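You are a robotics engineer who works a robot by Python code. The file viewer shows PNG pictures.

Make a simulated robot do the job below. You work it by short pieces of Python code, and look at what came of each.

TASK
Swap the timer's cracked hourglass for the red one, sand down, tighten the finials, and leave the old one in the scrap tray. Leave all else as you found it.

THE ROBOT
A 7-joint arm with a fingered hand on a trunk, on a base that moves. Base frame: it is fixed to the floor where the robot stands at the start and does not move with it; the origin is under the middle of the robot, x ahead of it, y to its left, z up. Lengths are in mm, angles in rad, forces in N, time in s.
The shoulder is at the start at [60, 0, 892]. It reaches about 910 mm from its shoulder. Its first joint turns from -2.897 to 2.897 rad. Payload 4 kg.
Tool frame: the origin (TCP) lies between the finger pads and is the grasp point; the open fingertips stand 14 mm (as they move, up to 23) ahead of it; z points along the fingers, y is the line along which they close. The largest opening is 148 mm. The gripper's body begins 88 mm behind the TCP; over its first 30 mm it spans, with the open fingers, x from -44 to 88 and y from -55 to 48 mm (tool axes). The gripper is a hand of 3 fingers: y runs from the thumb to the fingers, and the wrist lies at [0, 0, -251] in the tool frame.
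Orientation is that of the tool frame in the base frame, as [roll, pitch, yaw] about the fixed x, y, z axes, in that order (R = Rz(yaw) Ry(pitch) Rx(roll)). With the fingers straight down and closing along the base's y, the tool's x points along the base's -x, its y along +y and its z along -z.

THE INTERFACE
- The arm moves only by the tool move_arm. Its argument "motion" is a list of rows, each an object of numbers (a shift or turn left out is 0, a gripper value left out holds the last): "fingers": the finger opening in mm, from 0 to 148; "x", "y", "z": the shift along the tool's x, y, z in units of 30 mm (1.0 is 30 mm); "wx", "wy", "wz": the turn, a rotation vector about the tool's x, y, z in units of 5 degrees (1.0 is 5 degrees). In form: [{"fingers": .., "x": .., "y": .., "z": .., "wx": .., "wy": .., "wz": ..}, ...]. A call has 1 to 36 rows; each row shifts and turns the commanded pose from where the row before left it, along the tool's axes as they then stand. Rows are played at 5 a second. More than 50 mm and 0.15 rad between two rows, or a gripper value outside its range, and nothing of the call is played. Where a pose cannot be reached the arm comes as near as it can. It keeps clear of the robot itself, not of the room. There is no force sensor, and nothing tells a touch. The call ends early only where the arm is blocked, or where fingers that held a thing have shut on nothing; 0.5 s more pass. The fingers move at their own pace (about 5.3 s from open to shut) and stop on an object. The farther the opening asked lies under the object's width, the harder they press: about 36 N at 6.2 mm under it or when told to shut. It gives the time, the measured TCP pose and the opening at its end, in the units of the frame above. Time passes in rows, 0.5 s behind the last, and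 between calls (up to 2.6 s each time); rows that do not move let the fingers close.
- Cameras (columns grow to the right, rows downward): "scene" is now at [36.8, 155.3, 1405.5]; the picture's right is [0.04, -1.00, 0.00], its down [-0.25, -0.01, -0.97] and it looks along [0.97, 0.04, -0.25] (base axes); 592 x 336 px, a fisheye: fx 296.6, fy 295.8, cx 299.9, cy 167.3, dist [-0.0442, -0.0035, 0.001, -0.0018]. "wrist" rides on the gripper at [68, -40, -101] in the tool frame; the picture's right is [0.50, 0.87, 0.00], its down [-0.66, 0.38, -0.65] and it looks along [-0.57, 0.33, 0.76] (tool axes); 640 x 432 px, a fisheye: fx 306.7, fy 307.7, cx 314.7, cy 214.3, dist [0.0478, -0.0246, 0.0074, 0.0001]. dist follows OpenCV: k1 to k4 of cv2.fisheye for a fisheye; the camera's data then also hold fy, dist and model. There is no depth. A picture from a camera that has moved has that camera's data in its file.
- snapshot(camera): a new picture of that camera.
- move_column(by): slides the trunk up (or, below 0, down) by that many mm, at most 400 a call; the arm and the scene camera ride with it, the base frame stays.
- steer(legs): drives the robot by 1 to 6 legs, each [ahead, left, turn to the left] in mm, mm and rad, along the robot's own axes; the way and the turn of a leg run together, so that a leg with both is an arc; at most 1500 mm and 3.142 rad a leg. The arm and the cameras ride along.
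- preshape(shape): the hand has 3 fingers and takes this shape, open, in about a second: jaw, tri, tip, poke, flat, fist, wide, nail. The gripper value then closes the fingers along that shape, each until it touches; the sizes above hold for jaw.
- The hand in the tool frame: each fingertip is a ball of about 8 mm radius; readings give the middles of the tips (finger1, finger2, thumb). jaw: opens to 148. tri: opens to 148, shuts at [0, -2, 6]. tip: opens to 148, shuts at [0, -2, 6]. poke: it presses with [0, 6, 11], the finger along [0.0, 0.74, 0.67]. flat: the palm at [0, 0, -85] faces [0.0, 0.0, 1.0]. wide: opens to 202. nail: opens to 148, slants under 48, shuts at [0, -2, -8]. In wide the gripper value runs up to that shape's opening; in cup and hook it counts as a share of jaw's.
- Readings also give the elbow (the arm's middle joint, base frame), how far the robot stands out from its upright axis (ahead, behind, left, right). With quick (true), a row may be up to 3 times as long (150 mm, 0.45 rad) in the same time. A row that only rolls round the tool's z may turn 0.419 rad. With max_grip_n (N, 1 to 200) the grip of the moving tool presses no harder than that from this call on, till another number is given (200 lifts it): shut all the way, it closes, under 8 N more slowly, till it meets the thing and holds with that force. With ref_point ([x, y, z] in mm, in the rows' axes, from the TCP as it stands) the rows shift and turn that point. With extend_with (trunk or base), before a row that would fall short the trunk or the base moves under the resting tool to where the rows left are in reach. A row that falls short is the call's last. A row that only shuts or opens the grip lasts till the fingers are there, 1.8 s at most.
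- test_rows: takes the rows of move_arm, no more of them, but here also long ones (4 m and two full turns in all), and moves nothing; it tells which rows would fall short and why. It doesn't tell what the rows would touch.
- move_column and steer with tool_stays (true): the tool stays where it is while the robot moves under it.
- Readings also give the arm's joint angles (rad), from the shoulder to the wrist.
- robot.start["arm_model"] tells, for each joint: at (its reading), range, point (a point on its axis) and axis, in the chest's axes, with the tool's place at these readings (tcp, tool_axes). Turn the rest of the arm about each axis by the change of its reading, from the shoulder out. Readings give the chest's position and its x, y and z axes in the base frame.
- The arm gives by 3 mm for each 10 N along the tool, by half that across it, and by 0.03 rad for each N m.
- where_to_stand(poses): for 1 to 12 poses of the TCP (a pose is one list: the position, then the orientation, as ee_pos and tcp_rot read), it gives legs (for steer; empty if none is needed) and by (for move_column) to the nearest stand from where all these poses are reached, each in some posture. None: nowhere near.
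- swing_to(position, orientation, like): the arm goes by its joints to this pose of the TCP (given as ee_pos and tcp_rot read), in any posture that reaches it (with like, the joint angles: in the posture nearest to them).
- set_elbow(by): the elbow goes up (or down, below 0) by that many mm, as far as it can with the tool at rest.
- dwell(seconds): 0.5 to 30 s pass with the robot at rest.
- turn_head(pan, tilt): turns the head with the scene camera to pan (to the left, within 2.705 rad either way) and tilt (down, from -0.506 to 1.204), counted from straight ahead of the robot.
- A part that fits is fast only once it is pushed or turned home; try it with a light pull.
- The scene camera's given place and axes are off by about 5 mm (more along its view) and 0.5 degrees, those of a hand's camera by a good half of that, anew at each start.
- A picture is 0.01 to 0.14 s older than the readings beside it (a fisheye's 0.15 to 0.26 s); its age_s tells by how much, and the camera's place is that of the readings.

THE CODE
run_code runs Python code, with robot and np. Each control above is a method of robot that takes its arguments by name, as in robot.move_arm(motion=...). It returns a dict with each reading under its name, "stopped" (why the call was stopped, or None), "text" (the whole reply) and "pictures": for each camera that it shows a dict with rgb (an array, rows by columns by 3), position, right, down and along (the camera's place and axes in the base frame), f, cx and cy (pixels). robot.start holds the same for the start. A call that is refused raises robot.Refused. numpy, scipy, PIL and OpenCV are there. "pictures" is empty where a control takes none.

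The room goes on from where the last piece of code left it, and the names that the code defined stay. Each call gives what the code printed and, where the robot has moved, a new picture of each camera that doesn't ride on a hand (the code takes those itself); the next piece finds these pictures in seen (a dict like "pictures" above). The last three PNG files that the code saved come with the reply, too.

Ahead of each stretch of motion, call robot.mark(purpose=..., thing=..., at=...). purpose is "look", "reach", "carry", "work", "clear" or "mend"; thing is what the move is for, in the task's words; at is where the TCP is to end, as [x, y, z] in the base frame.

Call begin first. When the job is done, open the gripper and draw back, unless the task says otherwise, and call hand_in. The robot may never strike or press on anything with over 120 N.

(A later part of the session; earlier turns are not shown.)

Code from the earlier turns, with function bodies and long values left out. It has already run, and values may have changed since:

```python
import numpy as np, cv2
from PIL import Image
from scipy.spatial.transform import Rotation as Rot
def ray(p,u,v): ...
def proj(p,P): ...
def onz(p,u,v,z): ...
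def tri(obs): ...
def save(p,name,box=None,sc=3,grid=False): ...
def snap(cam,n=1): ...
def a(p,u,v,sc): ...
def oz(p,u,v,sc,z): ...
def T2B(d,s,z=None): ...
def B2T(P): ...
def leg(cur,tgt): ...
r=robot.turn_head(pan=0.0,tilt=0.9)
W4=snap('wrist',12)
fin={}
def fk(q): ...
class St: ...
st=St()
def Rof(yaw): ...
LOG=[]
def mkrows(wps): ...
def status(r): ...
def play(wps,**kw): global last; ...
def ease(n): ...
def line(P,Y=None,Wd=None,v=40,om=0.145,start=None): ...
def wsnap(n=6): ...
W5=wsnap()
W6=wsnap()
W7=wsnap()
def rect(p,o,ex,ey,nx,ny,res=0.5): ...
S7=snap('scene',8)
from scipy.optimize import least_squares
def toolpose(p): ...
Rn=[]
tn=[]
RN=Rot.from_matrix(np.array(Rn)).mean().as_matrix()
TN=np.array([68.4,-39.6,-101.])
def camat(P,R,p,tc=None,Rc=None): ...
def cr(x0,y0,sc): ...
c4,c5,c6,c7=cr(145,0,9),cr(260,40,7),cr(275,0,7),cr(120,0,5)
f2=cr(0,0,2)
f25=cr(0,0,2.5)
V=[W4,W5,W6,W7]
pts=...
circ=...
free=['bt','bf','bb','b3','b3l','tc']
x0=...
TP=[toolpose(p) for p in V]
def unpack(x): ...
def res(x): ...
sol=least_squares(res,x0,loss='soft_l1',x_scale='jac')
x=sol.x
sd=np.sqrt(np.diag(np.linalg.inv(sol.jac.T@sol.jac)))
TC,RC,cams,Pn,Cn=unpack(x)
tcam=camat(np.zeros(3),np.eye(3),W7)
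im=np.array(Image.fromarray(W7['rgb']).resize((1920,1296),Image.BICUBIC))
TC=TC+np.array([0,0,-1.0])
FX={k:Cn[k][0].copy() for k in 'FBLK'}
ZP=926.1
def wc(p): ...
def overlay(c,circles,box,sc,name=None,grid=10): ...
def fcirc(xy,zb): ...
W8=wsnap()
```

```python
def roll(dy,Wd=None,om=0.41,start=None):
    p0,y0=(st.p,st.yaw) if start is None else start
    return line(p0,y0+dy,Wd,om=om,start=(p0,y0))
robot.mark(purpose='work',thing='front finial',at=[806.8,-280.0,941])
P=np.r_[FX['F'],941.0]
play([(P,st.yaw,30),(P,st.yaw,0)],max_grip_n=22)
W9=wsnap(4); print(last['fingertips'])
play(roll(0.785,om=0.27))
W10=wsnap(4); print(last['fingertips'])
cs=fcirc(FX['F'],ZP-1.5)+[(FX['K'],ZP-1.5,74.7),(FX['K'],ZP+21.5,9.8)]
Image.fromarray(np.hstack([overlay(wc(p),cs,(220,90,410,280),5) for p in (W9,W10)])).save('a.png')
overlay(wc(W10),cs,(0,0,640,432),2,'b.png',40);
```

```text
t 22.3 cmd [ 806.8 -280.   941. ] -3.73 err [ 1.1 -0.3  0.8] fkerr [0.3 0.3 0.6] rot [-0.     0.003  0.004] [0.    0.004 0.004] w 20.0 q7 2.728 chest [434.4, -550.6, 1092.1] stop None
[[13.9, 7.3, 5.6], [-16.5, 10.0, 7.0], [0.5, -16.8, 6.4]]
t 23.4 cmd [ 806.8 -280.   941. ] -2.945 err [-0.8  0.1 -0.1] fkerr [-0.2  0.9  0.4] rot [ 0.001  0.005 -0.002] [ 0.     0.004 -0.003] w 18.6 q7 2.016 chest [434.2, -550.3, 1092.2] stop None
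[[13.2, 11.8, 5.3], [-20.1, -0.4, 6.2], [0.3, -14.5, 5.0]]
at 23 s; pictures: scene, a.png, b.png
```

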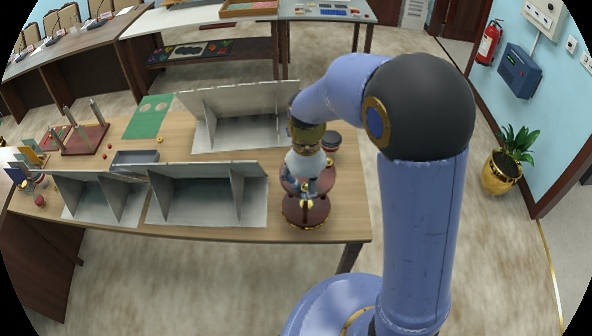

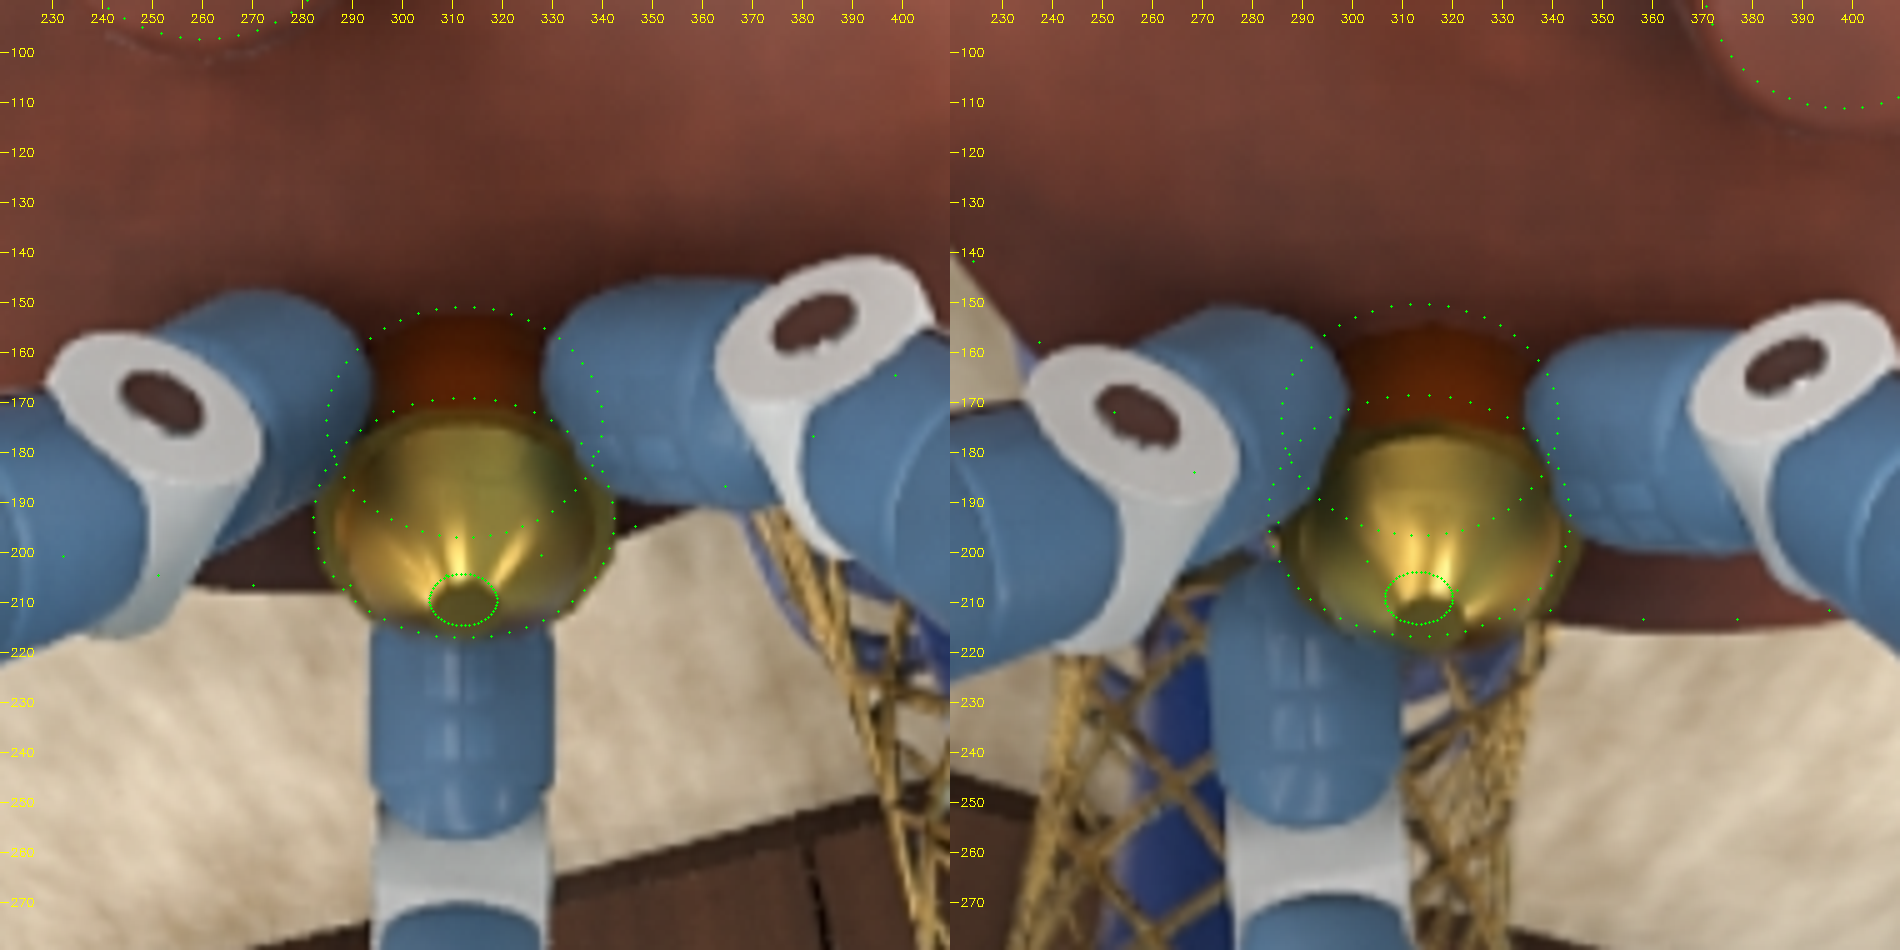

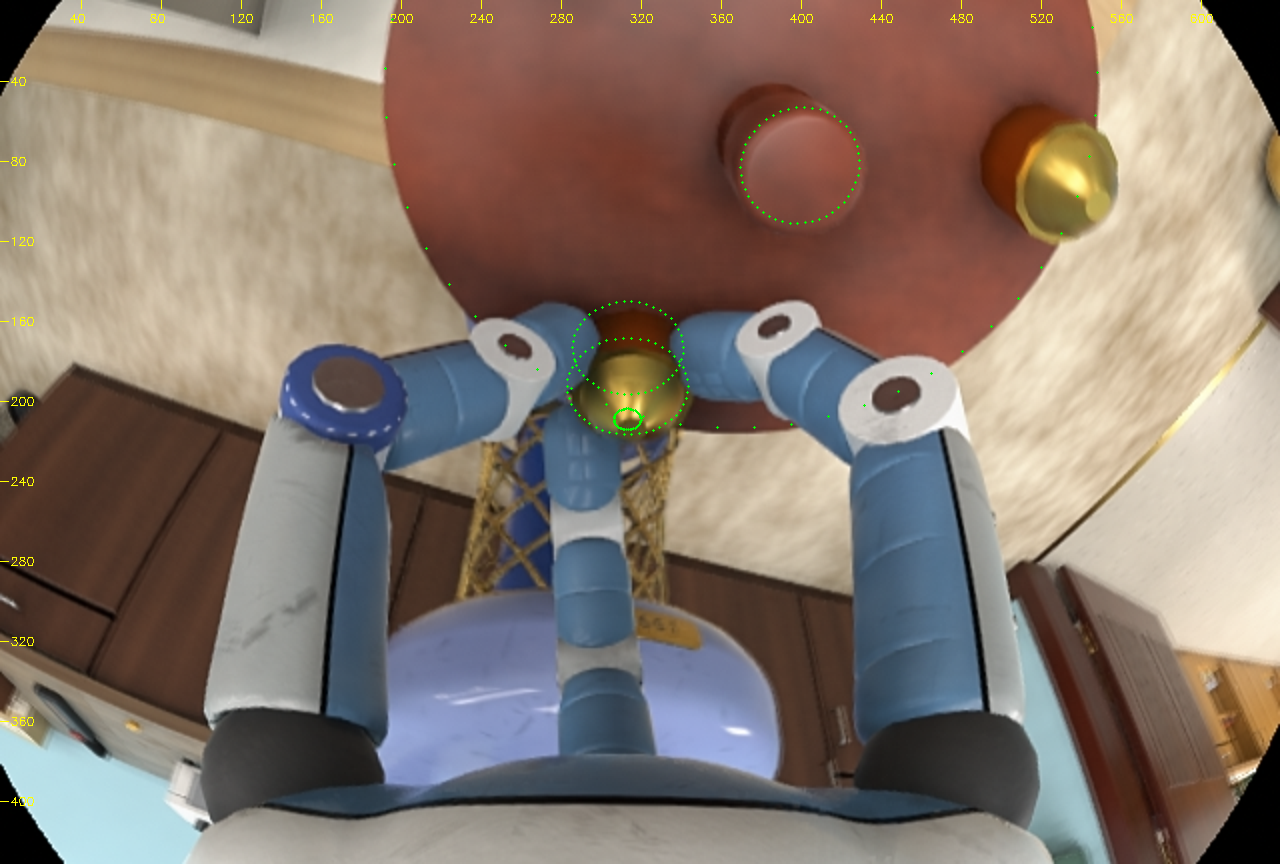

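```python
W11=wsnap(8)
def top(p,xy,z,half=20,res=0.07):
    c=wc(p); return rect(c,np.r_[xy[0]+half,xy[1]+half,z],np.array([0,-1.,0]),np.array([-1.,0,0]),2*half,2*half,res)
def gam(im,g=0.6): return (255*(im/255.)**g).astype(np.uint8)
Image.fromarray(gam(np.hstack([top(p,FX['F'],940) for p in (W7,W8,W11)]))).save('a.png')
save(gam(W11['rgb']),'b.png',(250,140,380,270),9,10)
print(last['text'])
```

```text
clock: 23.4
ee_pos: [806.0, -279.9, 940.9]
tcp_rot: [-3.14, 0.005, 0.195]
width: 18.6
shape: jaw
fingertips: [[13.2, 11.8, 5.3], [-20.1, -0.4, 6.2], [0.3, -14.5, 5.0]]
joint angles: [-0.414, 0.354, -0.072, 2.005, 0.04, 0.787, 2.016]
elbow: [607.4, -436.9, 1393.7]
joints allow a turn about the tool's z of: [1.92, -5.934]
trunk travel left (down, up): [-527.0, 63.0]
robot x, y, heading: [436.0, -553.4, 0.322]
stands out: [538.0, 348.0, 330.0, 316.0]
chest position: [434.2, -550.3, 1092.2]
chest axes: [[0.9491, 0.315, -0.0001], [-0.315, 0.9491, -0.0006], [-0.0001, 0.0006, 1.0]]
head pan, tilt: [-0.002, 0.902]
at 24 s; pictures: a.png, b.png
```

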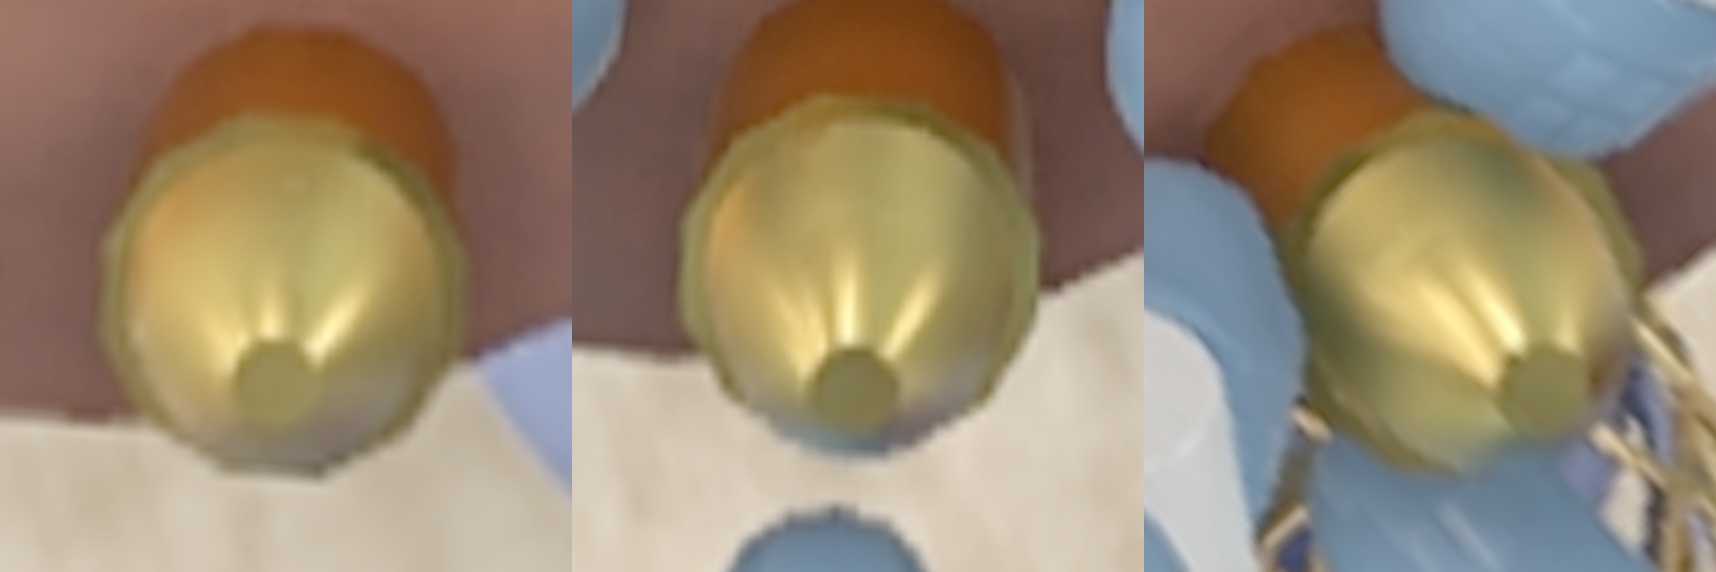

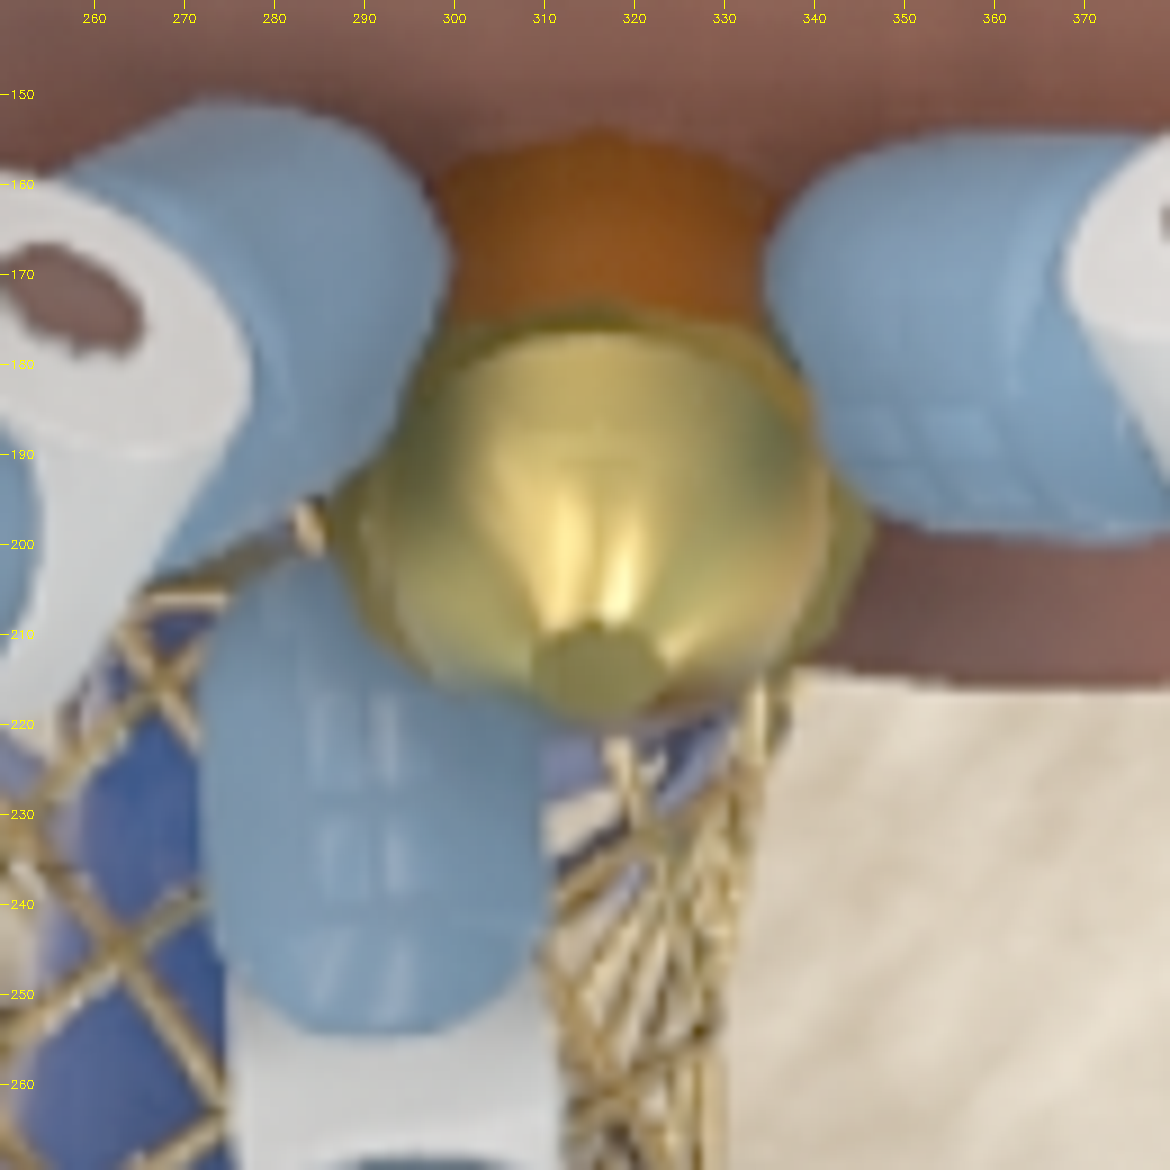

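```python
play(roll(2.094))
print(last['fingertips'])
```

```text
t 26.3 cmd [ 806.8 -280.   941. ] -0.851 err [ 0.6 -2.8  3.6] fkerr [ 0.2 -3.1  3.7] rot [0.002 0.001 0.005] [0.003 0.001 0.004] w 0.2 q7 0.084 chest [434.2, -551.2, 1092.1] stop stopped in row 7: the held thing left the tool; the commanded pose is now the measured one
clock: 26.3
ee_pos: [807.4, -282.8, 944.6]
tcp_rot: [3.141, -0.002, 2.296]
width: 0.2
shape: jaw
fingertips: [[8.8, -13.5, 3.3], [5.1, 12.3, 5.2], [0.2, 1.9, 3.4]]
joint angles: [-0.059, 0.358, 0.337, 2.012, -0.159, 0.796, 0.084]
elbow: [628.0, -466.4, 1398.7]
joints allow a turn about the tool's z of: [4.014, -3.84]
trunk travel left (down, up): [-527.0, 63.0]
robot x, y, heading: [436.1, -553.4, 0.321]
stands out: [494.0, 348.0, 329.0, 316.0]
chest position: [434.2, -551.2, 1092.1]
chest axes: [[0.9492, 0.3148, 0.0003], [-0.3148, 0.9492, 0.0003], [-0.0002, -0.0004, 1.0]]
head pan, tilt: [-0.002, 0.902]
stopped in row 7: the held thing left the tool; the commanded pose is now the measured one
Traceback (most recent call last):
  File "code19", line 2, in <module>
    play(roll(2.094))
    ~~~~^^^^^^^^^^^^^
  File "code12", line 33, in play
    if r['stopped']: print(r['text']); raise RuntimeError('stopped')
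                                       ^^^^^^^^^^^^^^^^^^^^^^^^^^^^^
RuntimeError: stopped
at 26 s; pictures: scene
```

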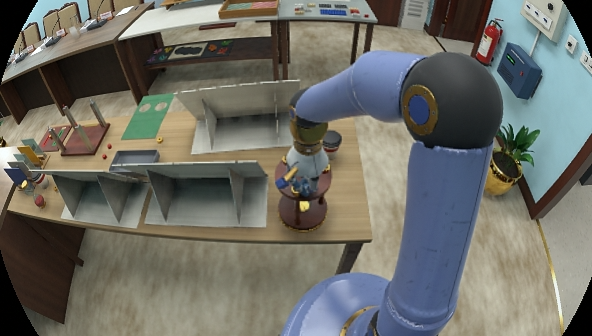

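```python
W12=wsnap(8)
overlay(wc(W12),cs,(0,0,640,432),2,'b.png',40);
save(gam(W12['rgb']),'a.png',(250,140,380,270),9,10)
```

```text
at 27 s; pictures: b.png, a.png
```

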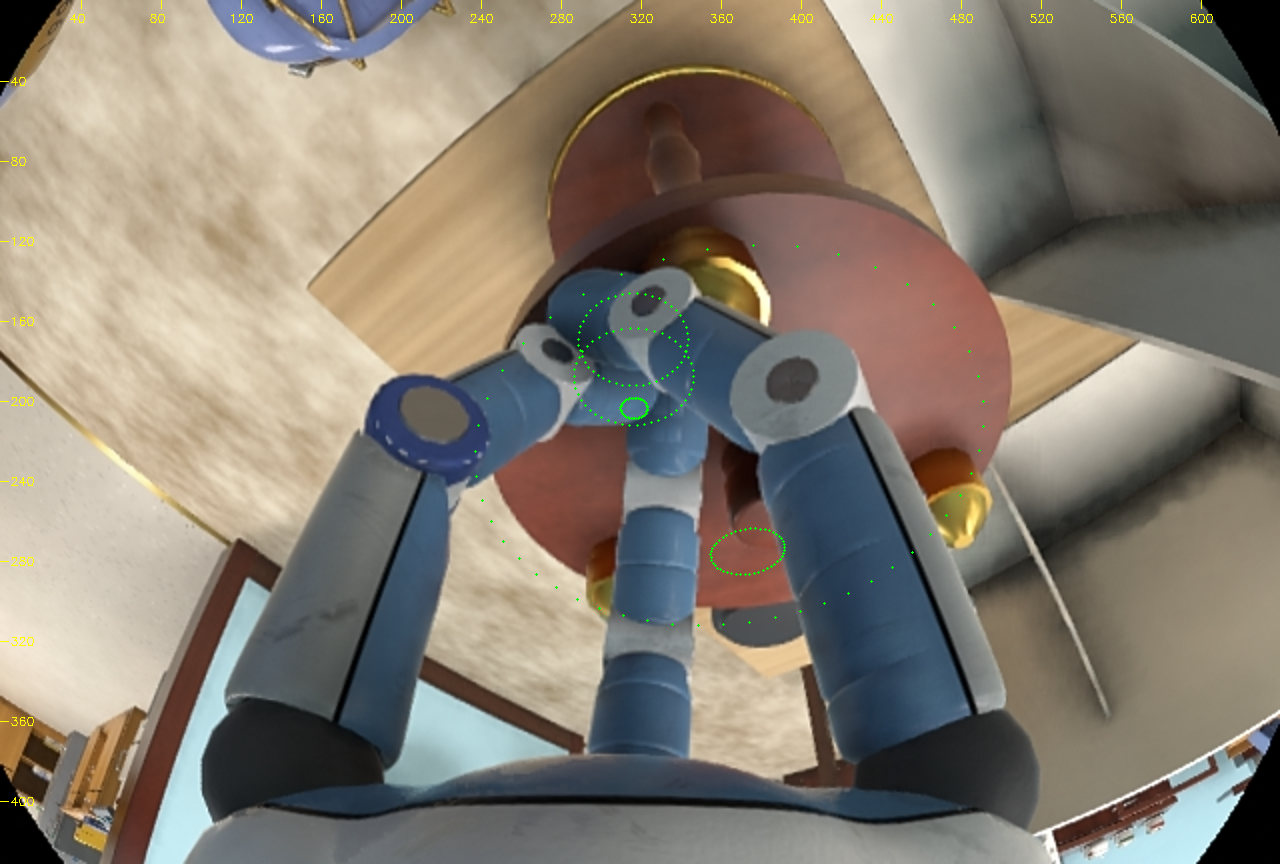

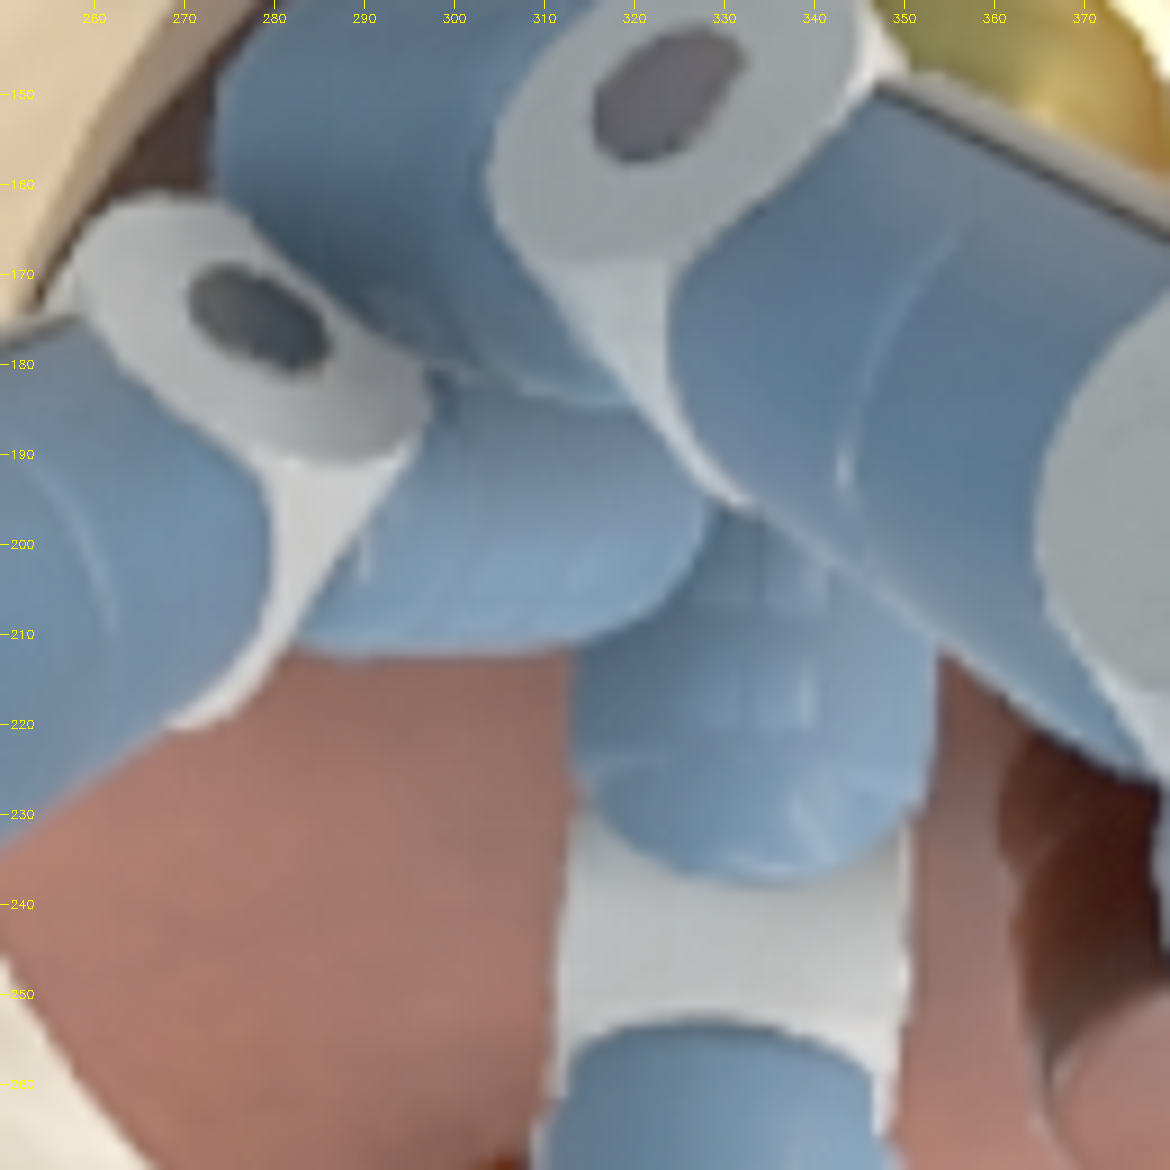

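```python
def resync():
    rr=LOG[-1][2];C=np.array(rr['chest axes']).T; pf,Rf,_=fk(rr['joint angles']); pw=np.array(rr['chest position'])+C@pf
    st.p=(pw+rr['ee_pos'])/2
    Rm=Rot.from_matrix(np.array([Rot.from_euler('xyz',rr['tcp_rot']).as_matrix(),C@Rf])).mean().as_matrix()
    e=Rot.from_matrix(Rm@Rof(st.yaw).T).as_rotvec(); st.yaw+=e[2]; print(st.p,st.yaw,e)
resync(); W12['cmd']=(st.p.copy(),st.yaw)
S12=snap('scene',8)
save(np.hstack([S7['rgb'][140:245,260:350],S12['rgb'][140:245,260:350]]),'a.png',sc=9,grid=10)
def fitc(c,uvs,z=None,rr=None,x0=None):
    # circle in a level plane through picture points; give z or the radius
    def f(x):
        zz=z if z is not None else x[2]; r_=rr if rr is not None else x[2]
        return [np.linalg.norm(onz(c,*uv,zz)[:2]-x[:2])-r_ for uv in uvs]
    if z is not None:
        Q=np.array([onz(c,*uv,z)[:2] for uv in uvs]); g=np.r_[Q.mean(0),20] if x0 is None else np.array(x0,float)
        if rr is not None: g=g[:2]
    else: g=x0
    s_=least_squares(f,g); return s_.x.round(2),np.round(s_.fun,1)
b5=c5((160,290),(200,195),(300,103),(460,62),(620,100),(720,195),(762,290))
print('base before',fitc(cams[1],b5,z=738,x0=[863,-267,78]))
save(W12,'b.png',(240,20,520,320),4,10)
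```

```text
[ 807.19127767 -282.97928727  944.65281472] -0.8462438623873548 [0.00245981 0.00096752 0.00475614]
base before (array([ 864.7 , -267.42,   78.23]), array([-0.2,  0.2,  0.2, -0.4,  0.3, -0.2,  0.1]))
at 27 s; pictures: a.png, b.png
```

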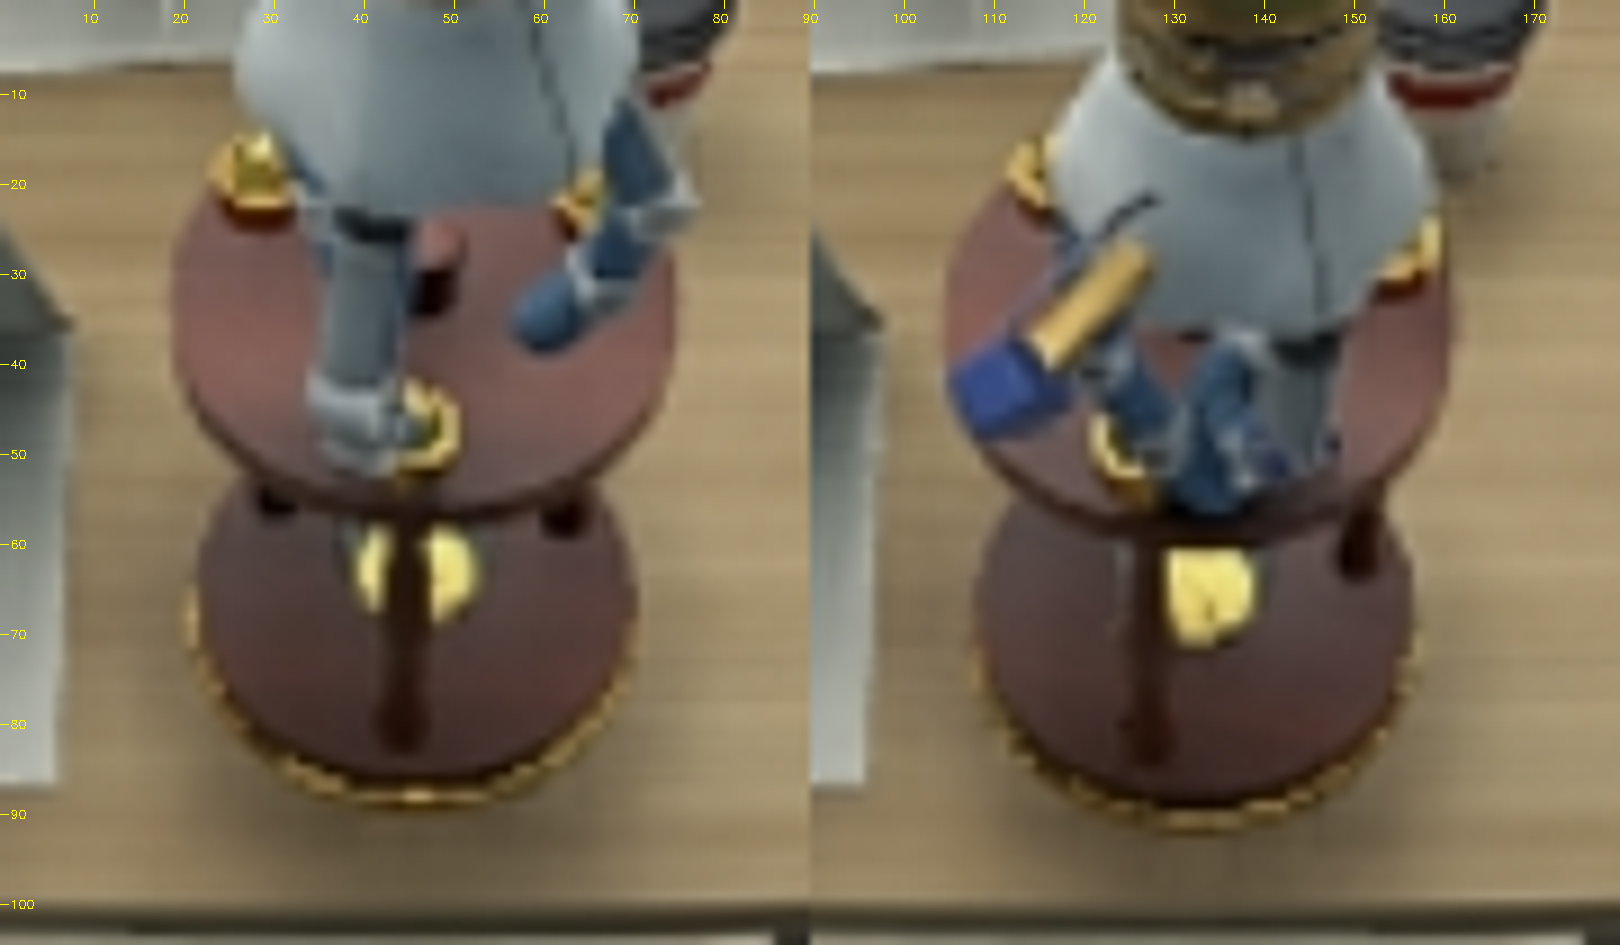

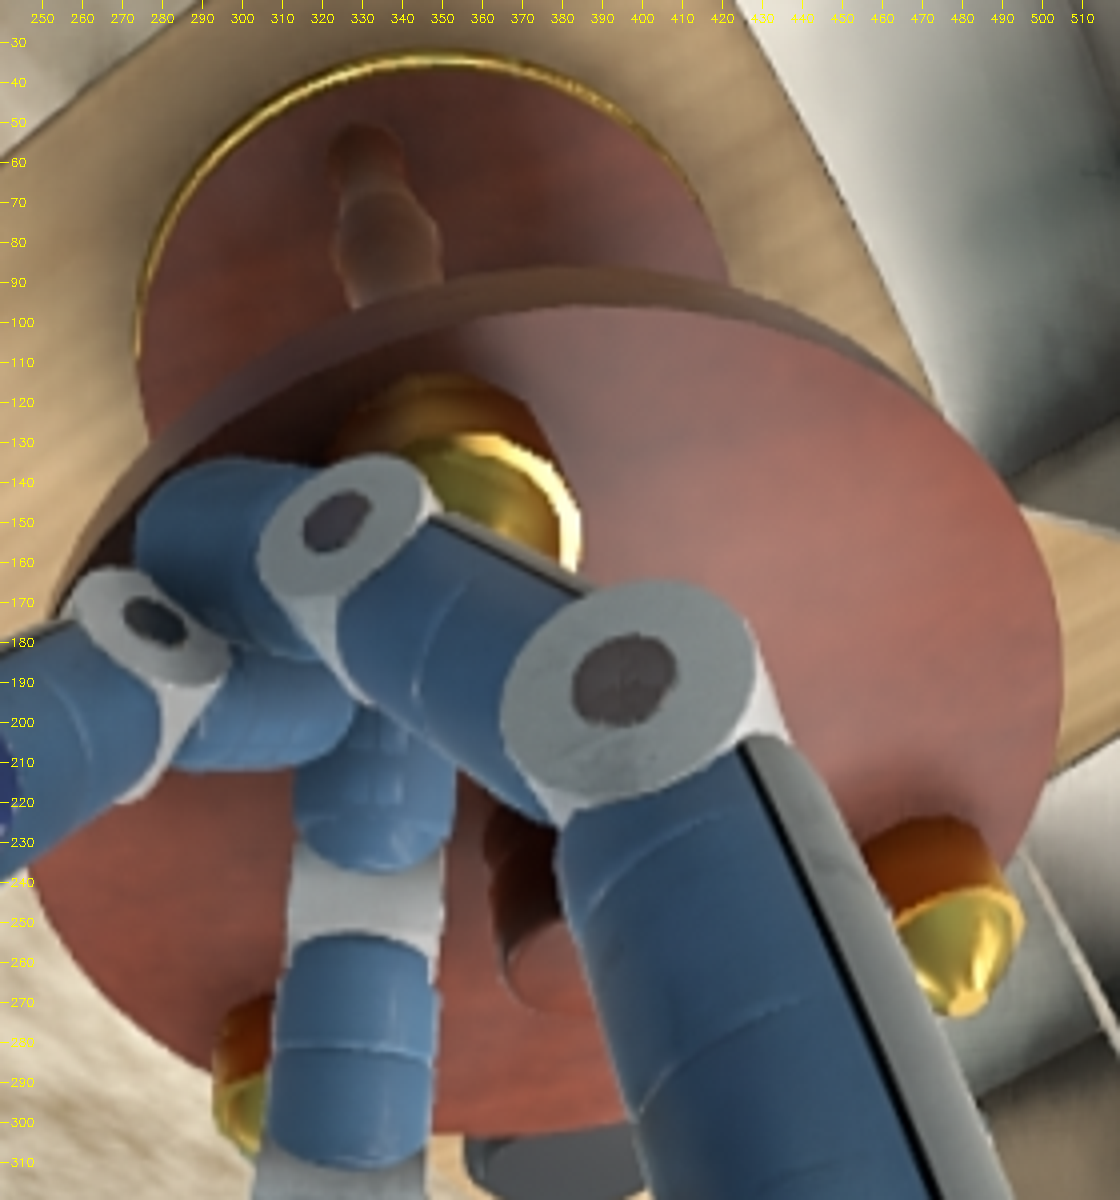

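```python
c12=cr(240,20,4)
print('plate',fitc(wc(W12),c12((640,305),(850,365),(1025,510),(1063,690),(1040,810),(500,1136),(150,1040),(30,870)),z=925))
print('F',fitc(wc(W12),c12((470,432),(530,450),(570,495),(581,540)),z=940,rr=12.8,x0=[795,-262,13]))
robot.mark(purpose='mend',thing='front finial',at=[795,-262,980])
p1=st.p+[0,0,26]
play(line(p1,v=10)+line([795,-262,980],Wd=44,v=5,start=(p1,st.yaw)))
print(last['fingertips'])
```

```text
plate (array([ 854.96, -259.51,   75.33]), array([ 0.4, -0.6,  0.4, -0.4,  0.4, -0.3,  0.5, -0.4]))
F (array([ 796.65, -262.04]), array([ 0. ,  0. , -0.1,  0.1]))
t 29.4 cmd [ 795. -262.  980.] -0.846 err [ 0.8  1.3 -1.5] fkerr [-0.1  1.6 -1.3] rot [ 0.002 -0.002 -0.001] [ 0.     0.    -0.003] w 42.8 q7 0.131 chest [434.4, -550.7, 1092.2] stop None
[[26.4, 15.5, 5.4], [-26.4, 16.7, 5.4], [-0.3, -29.7, 5.9]]
at 29 s; pictures: scene
```

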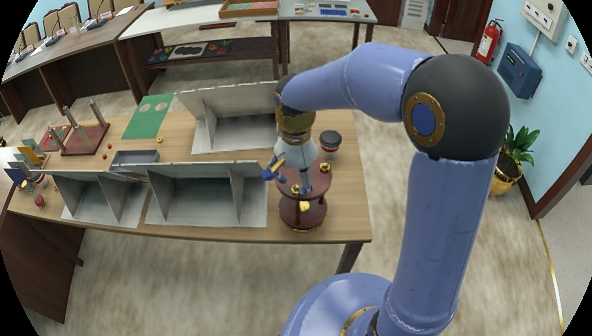

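```python
W13=wsnap(10)
save(W13,'b.png',sc=2)
save(gam(W13['rgb'],.7),'a.png',(200,60,480,310),5,10)
```

```text
at 29 s; pictures: b.png, a.png
```

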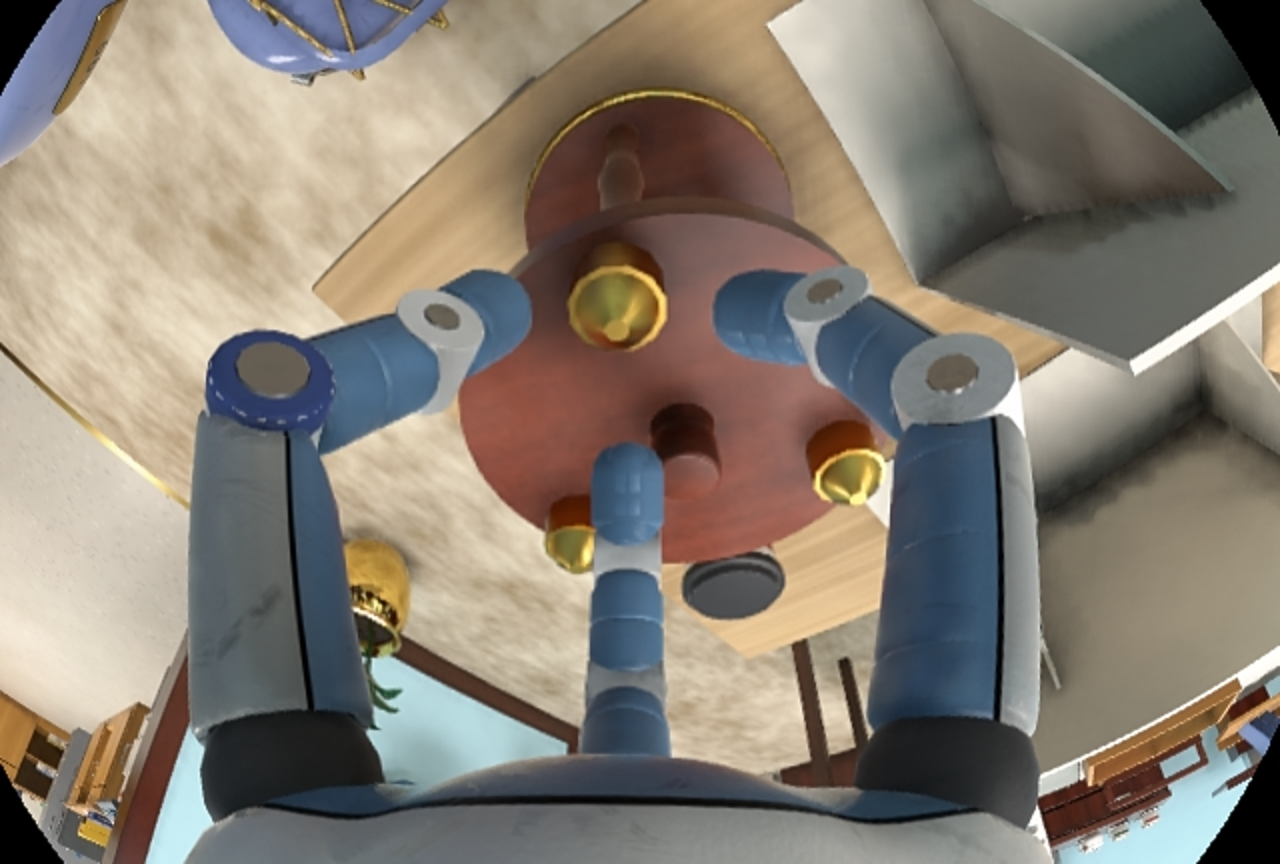

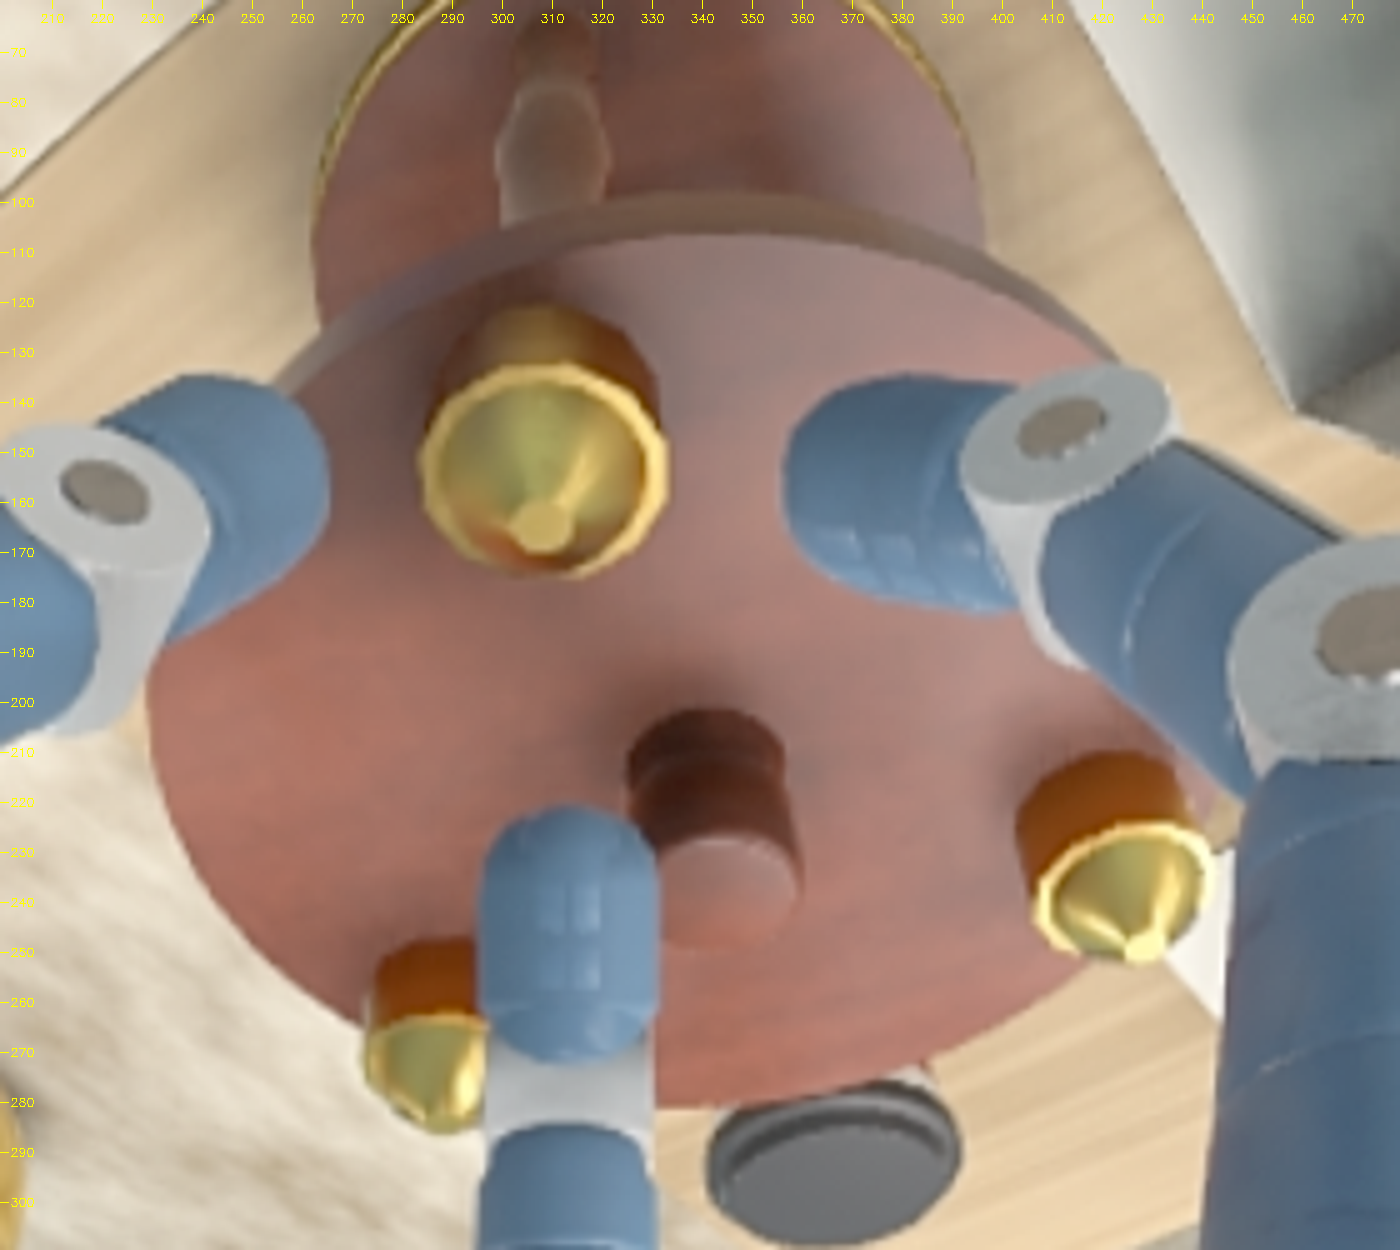

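```python
from scipy.ndimage import map_coordinates, gaussian_filter1d
def edges(c,xy,z,rr,angs,span=1.5,step=0.05):
    im=c['rgb'].astype(float);out=[]
    rs=np.arange(rr-span,rr+span,step)
    for t in angs:
        uv=proj(c,np.stack([xy[0]+rs*np.cos(t),xy[1]+rs*np.sin(t),z+0*rs],1))
        if uv.min()<1 or uv[:,0].max()>638 or uv[:,1].max()>430: continue
        pr=np.stack([map_coordinates(im[...,k],[uv[:,1],uv[:,0]],order=1) for k in range(3)],1)
        L=np.linalg.norm(uv[-1]-uv[0])/len(rs)
        g=np.linalg.norm(gaussian_filter1d(pr,0.5/L,axis=0,order=1,mode='nearest'),axis=1)/L
        i=g.argmax();out.append((t,rs[i],g[i],*uv[i]))
    return np.array(out)
c13=cr(200,60,5);c=wc(W13)
rel0={k:FX[k]-FX['K'] for k in 'FBL'}; print({k:(np.linalg.norm(v).round(2),np.degrees(np.arctan2(v[1],v[0])).round(1)) for k,v in rel0.items()})
RP=58.0
def tpos(x): return {k:x[:2]+RP*np.array([np.cos(x[2]+i*2*np.pi/3),np.sin(x[2]+i*2*np.pi/3)]) for i,k in enumerate('FBL')}
def f(x):
    t=tpos(x);z=x[3];o=[]
    o+=list(proj(c,np.r_[t['F'],z+24.7+x[4]])-c13((542,527))[0]);o+=list(proj(c,np.r_[t['L'],z+24.7])-c13((1146,946))[0]);o+=list(proj(c,np.r_[t['B'],z+24.7])-c13((444,1124))[0])
    for xy,zz,rr,uvs in [(x[:2],z,74.7,c13((720,233),(950,278),(500,268),(146,700),(200,885),(350,1020),(690,1109),(930,1062),(1080,975))),
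        (t['F'],z+14.8+x[4],12.8,c13((419,470),(670,470),(545,364),(545,577))),(t['F'],z+x[4],12.8,c13((545,305))),
        (t['L'],z,12.8,c13((1115,750),(1017,825))),(t['L'],z+14.8,12.8,c13((1145,822),(1034,905),(1215,875))),(t['B'],z,12.8,c13((440,938))),(t['B'],z+14.8,12.8,c13((440,1013),(364,1060))),(x[:2],z,10.8,c13((705,708),(627,765),(785,755)))]:
        o+=[(np.linalg.norm(onz(c,*uv,zz)[:2]-xy)-rr)*1.7 for uv in uvs]
    return o
s_=least_squares(f,[855,-259.5,np.pi,925,0]);print(s_.x.round(3),np.round(s_.fun,1),np.sqrt(np.diag(np.linalg.inv(s_.jac.T@s_.jac))).round(2));t13=tpos(s_.x);print(t13)
def phase(c,xy,z,name):
    xy=np.array(xy,float)
    e=edges(c,xy,z,13,np.radians(np.arange(0,360,2.5)),span=1.0)
    A=lambda t:np.stack([t*0+1,np.cos(t),np.sin(t),np.cos(2*t),np.sin(2*t),np.cos(12*t),np.sin(12*t)],1)
    q=least_squares(lambda k:A(e[:,0])@k-e[:,1],[13,0,0,0,0,0,0],loss='cauchy',f_scale=0.1).x
    print(name,'r',q[0].round(2),'c',(xy+q[1:3]).round(2),'amp',np.hypot(q[5],q[6]).round(2),'corner deg',(np.degrees(np.arctan2(q[6],q[5]))/12%30).round(1))
phase(cams[3],FX['F'],939.9,'F W7');phase(cams[2],FX['F'],939.9,'F W6');phase(cams[3],FX['L'],939.9,'L W7')
phase(c,t13['F'],s_.x[3]+14.8+s_.x[4],'F now');phase(c,t13['L'],s_.x[3]+14.8,'L now')
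```

```text
{'F': (np.float64(58.04), np.float64(-167.3)), 'B': (np.float64(57.51), np.float64(-47.5)), 'L': (np.float64(57.73), np.float64(72.9))}
[ 853.552 -260.858    3.187  926.184    1.1  ] [ 0.  -0.2  0.2  0.1 -0.1  0.1  0.3 -0.9  0.9  0.3  1.  -1.3  0.1  0.9  0.5  0.2  0.5  0.  -0.3 -0.1 -0.1 -0.5  0.4  0.8 -0.7 -0.1  0.4 -0.8 -0.  -0.1 -0.1] [0.35 0.17 0.   0.34 0.67]
{'F': array([ 795.61046992, -263.46837231]), 'B': array([ 884.78300151, -309.73131222]), 'L': array([ 880.26161693, -209.37416458])}
F W7 r 12.7 c [ 806.89 -279.86] amp 0.15 corner deg 12.5
F W6 r 12.76 c [ 806.69 -279.84] amp 0.1 corner deg 12.4
L W7 r 12.77 c [ 880.48 -212.07] amp 0.18 corner deg 12.2
F now r 12.77 c [ 795.6  -263.49] amp 0.17 corner deg 29.1
L now r 13.03 c [ 880.43 -209.53] amp 0.14 corner deg 2.5
at 29 s; pictures: none, as the robot has not moved
```

```python
st.p=st.p+[0.3,1.3,-1.4]; st.yaw-=0.002
TX=np.array([853.65,-260.4,3.187]); ZP=925.5; FX=tpos(TX); FX['K']=TX[:2]
def tips(r=None):
    t=np.array((r or last)['fingertips']);A=np.c_[2*t[:,:2],np.ones(3)];q=np.linalg.solve(A,(t[:,:2]**2).sum(1))
    print('   tips',t.tolist(),'ctr',q[:2].round(1),'R',np.sqrt(q[2]+q[:2]@q[:2]).round(1),'lat',[round(float(-t[i,0]*np.sin(a_)+t[i,1]*np.cos(a_)),1) for i,a_ in enumerate(np.radians([30,150,-90]))])
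P=np.r_[FX['F'],940.8]
play(line(P,v=15)+[(P,st.yaw,18)],max_grip_n=8); tips()
robot.mark(purpose='work',thing='front finial',at=P.tolist())
play(roll(0.785,om=0.27)); tips()
```

```text
t 31.4 cmd [ 795.7 -263.   940.8] -0.848 err [-0.1 -0.7  1.1] fkerr [-1.3 -0.   0.5] rot [ 0.002 -0.002  0.001] [ 0.001 -0.    -0.001] w 24.7 q7 0.154 chest [434.3, -550.7, 1092.1] stop None
   tips [[15.3, 9.0, 5.1], [-15.7, 8.8, 4.9], [-0.4, -18.1, 5.5]] ctr [-0.1 -0.2] R 17.9 lat [0.1, 0.2, -0.4]
t 32.5 cmd [ 795.7 -263.   940.8] -0.063 err [ 0.2 -0.6  1.1] fkerr [-0.7 -0.1  0.9] rot [ 0.002 -0.     0.004] [ 0.003 -0.     0.   ] w 24.7 q7 -0.557 chest [434.4, -550.8, 1092.2] stop None
   tips [[15.9, 9.3, 5.3], [-15.7, 7.8, 4.8], [-0.4, -18.1, 5.5]] ctr [ 0.5 -0.1] R 18.0 lat [0.1, 1.1, -0.4]
at 32 s; pictures: scene
```

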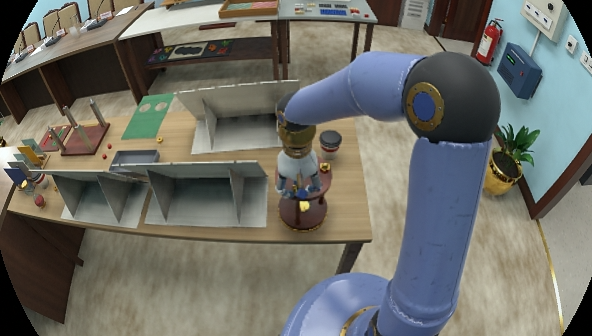

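```python
W14=wsnap(8)
cs=fcirc(FX['F'],ZP+1.3)+[(FX['K'],ZP,74.7),(FX['K'],ZP+23,9.8)]
overlay(wc(W14),cs,(0,0,640,432),2,'b.png',40);
save(gam(W14['rgb']),'a.png',(250,130,380,260),9,10)
phase(wc(W14),FX['F'],ZP+16,'F')
```

```text
F r 12.82 c [ 796.34 -262.85] amp 0.08 corner deg 8.9
at 32 s; pictures: b.png, a.png
```

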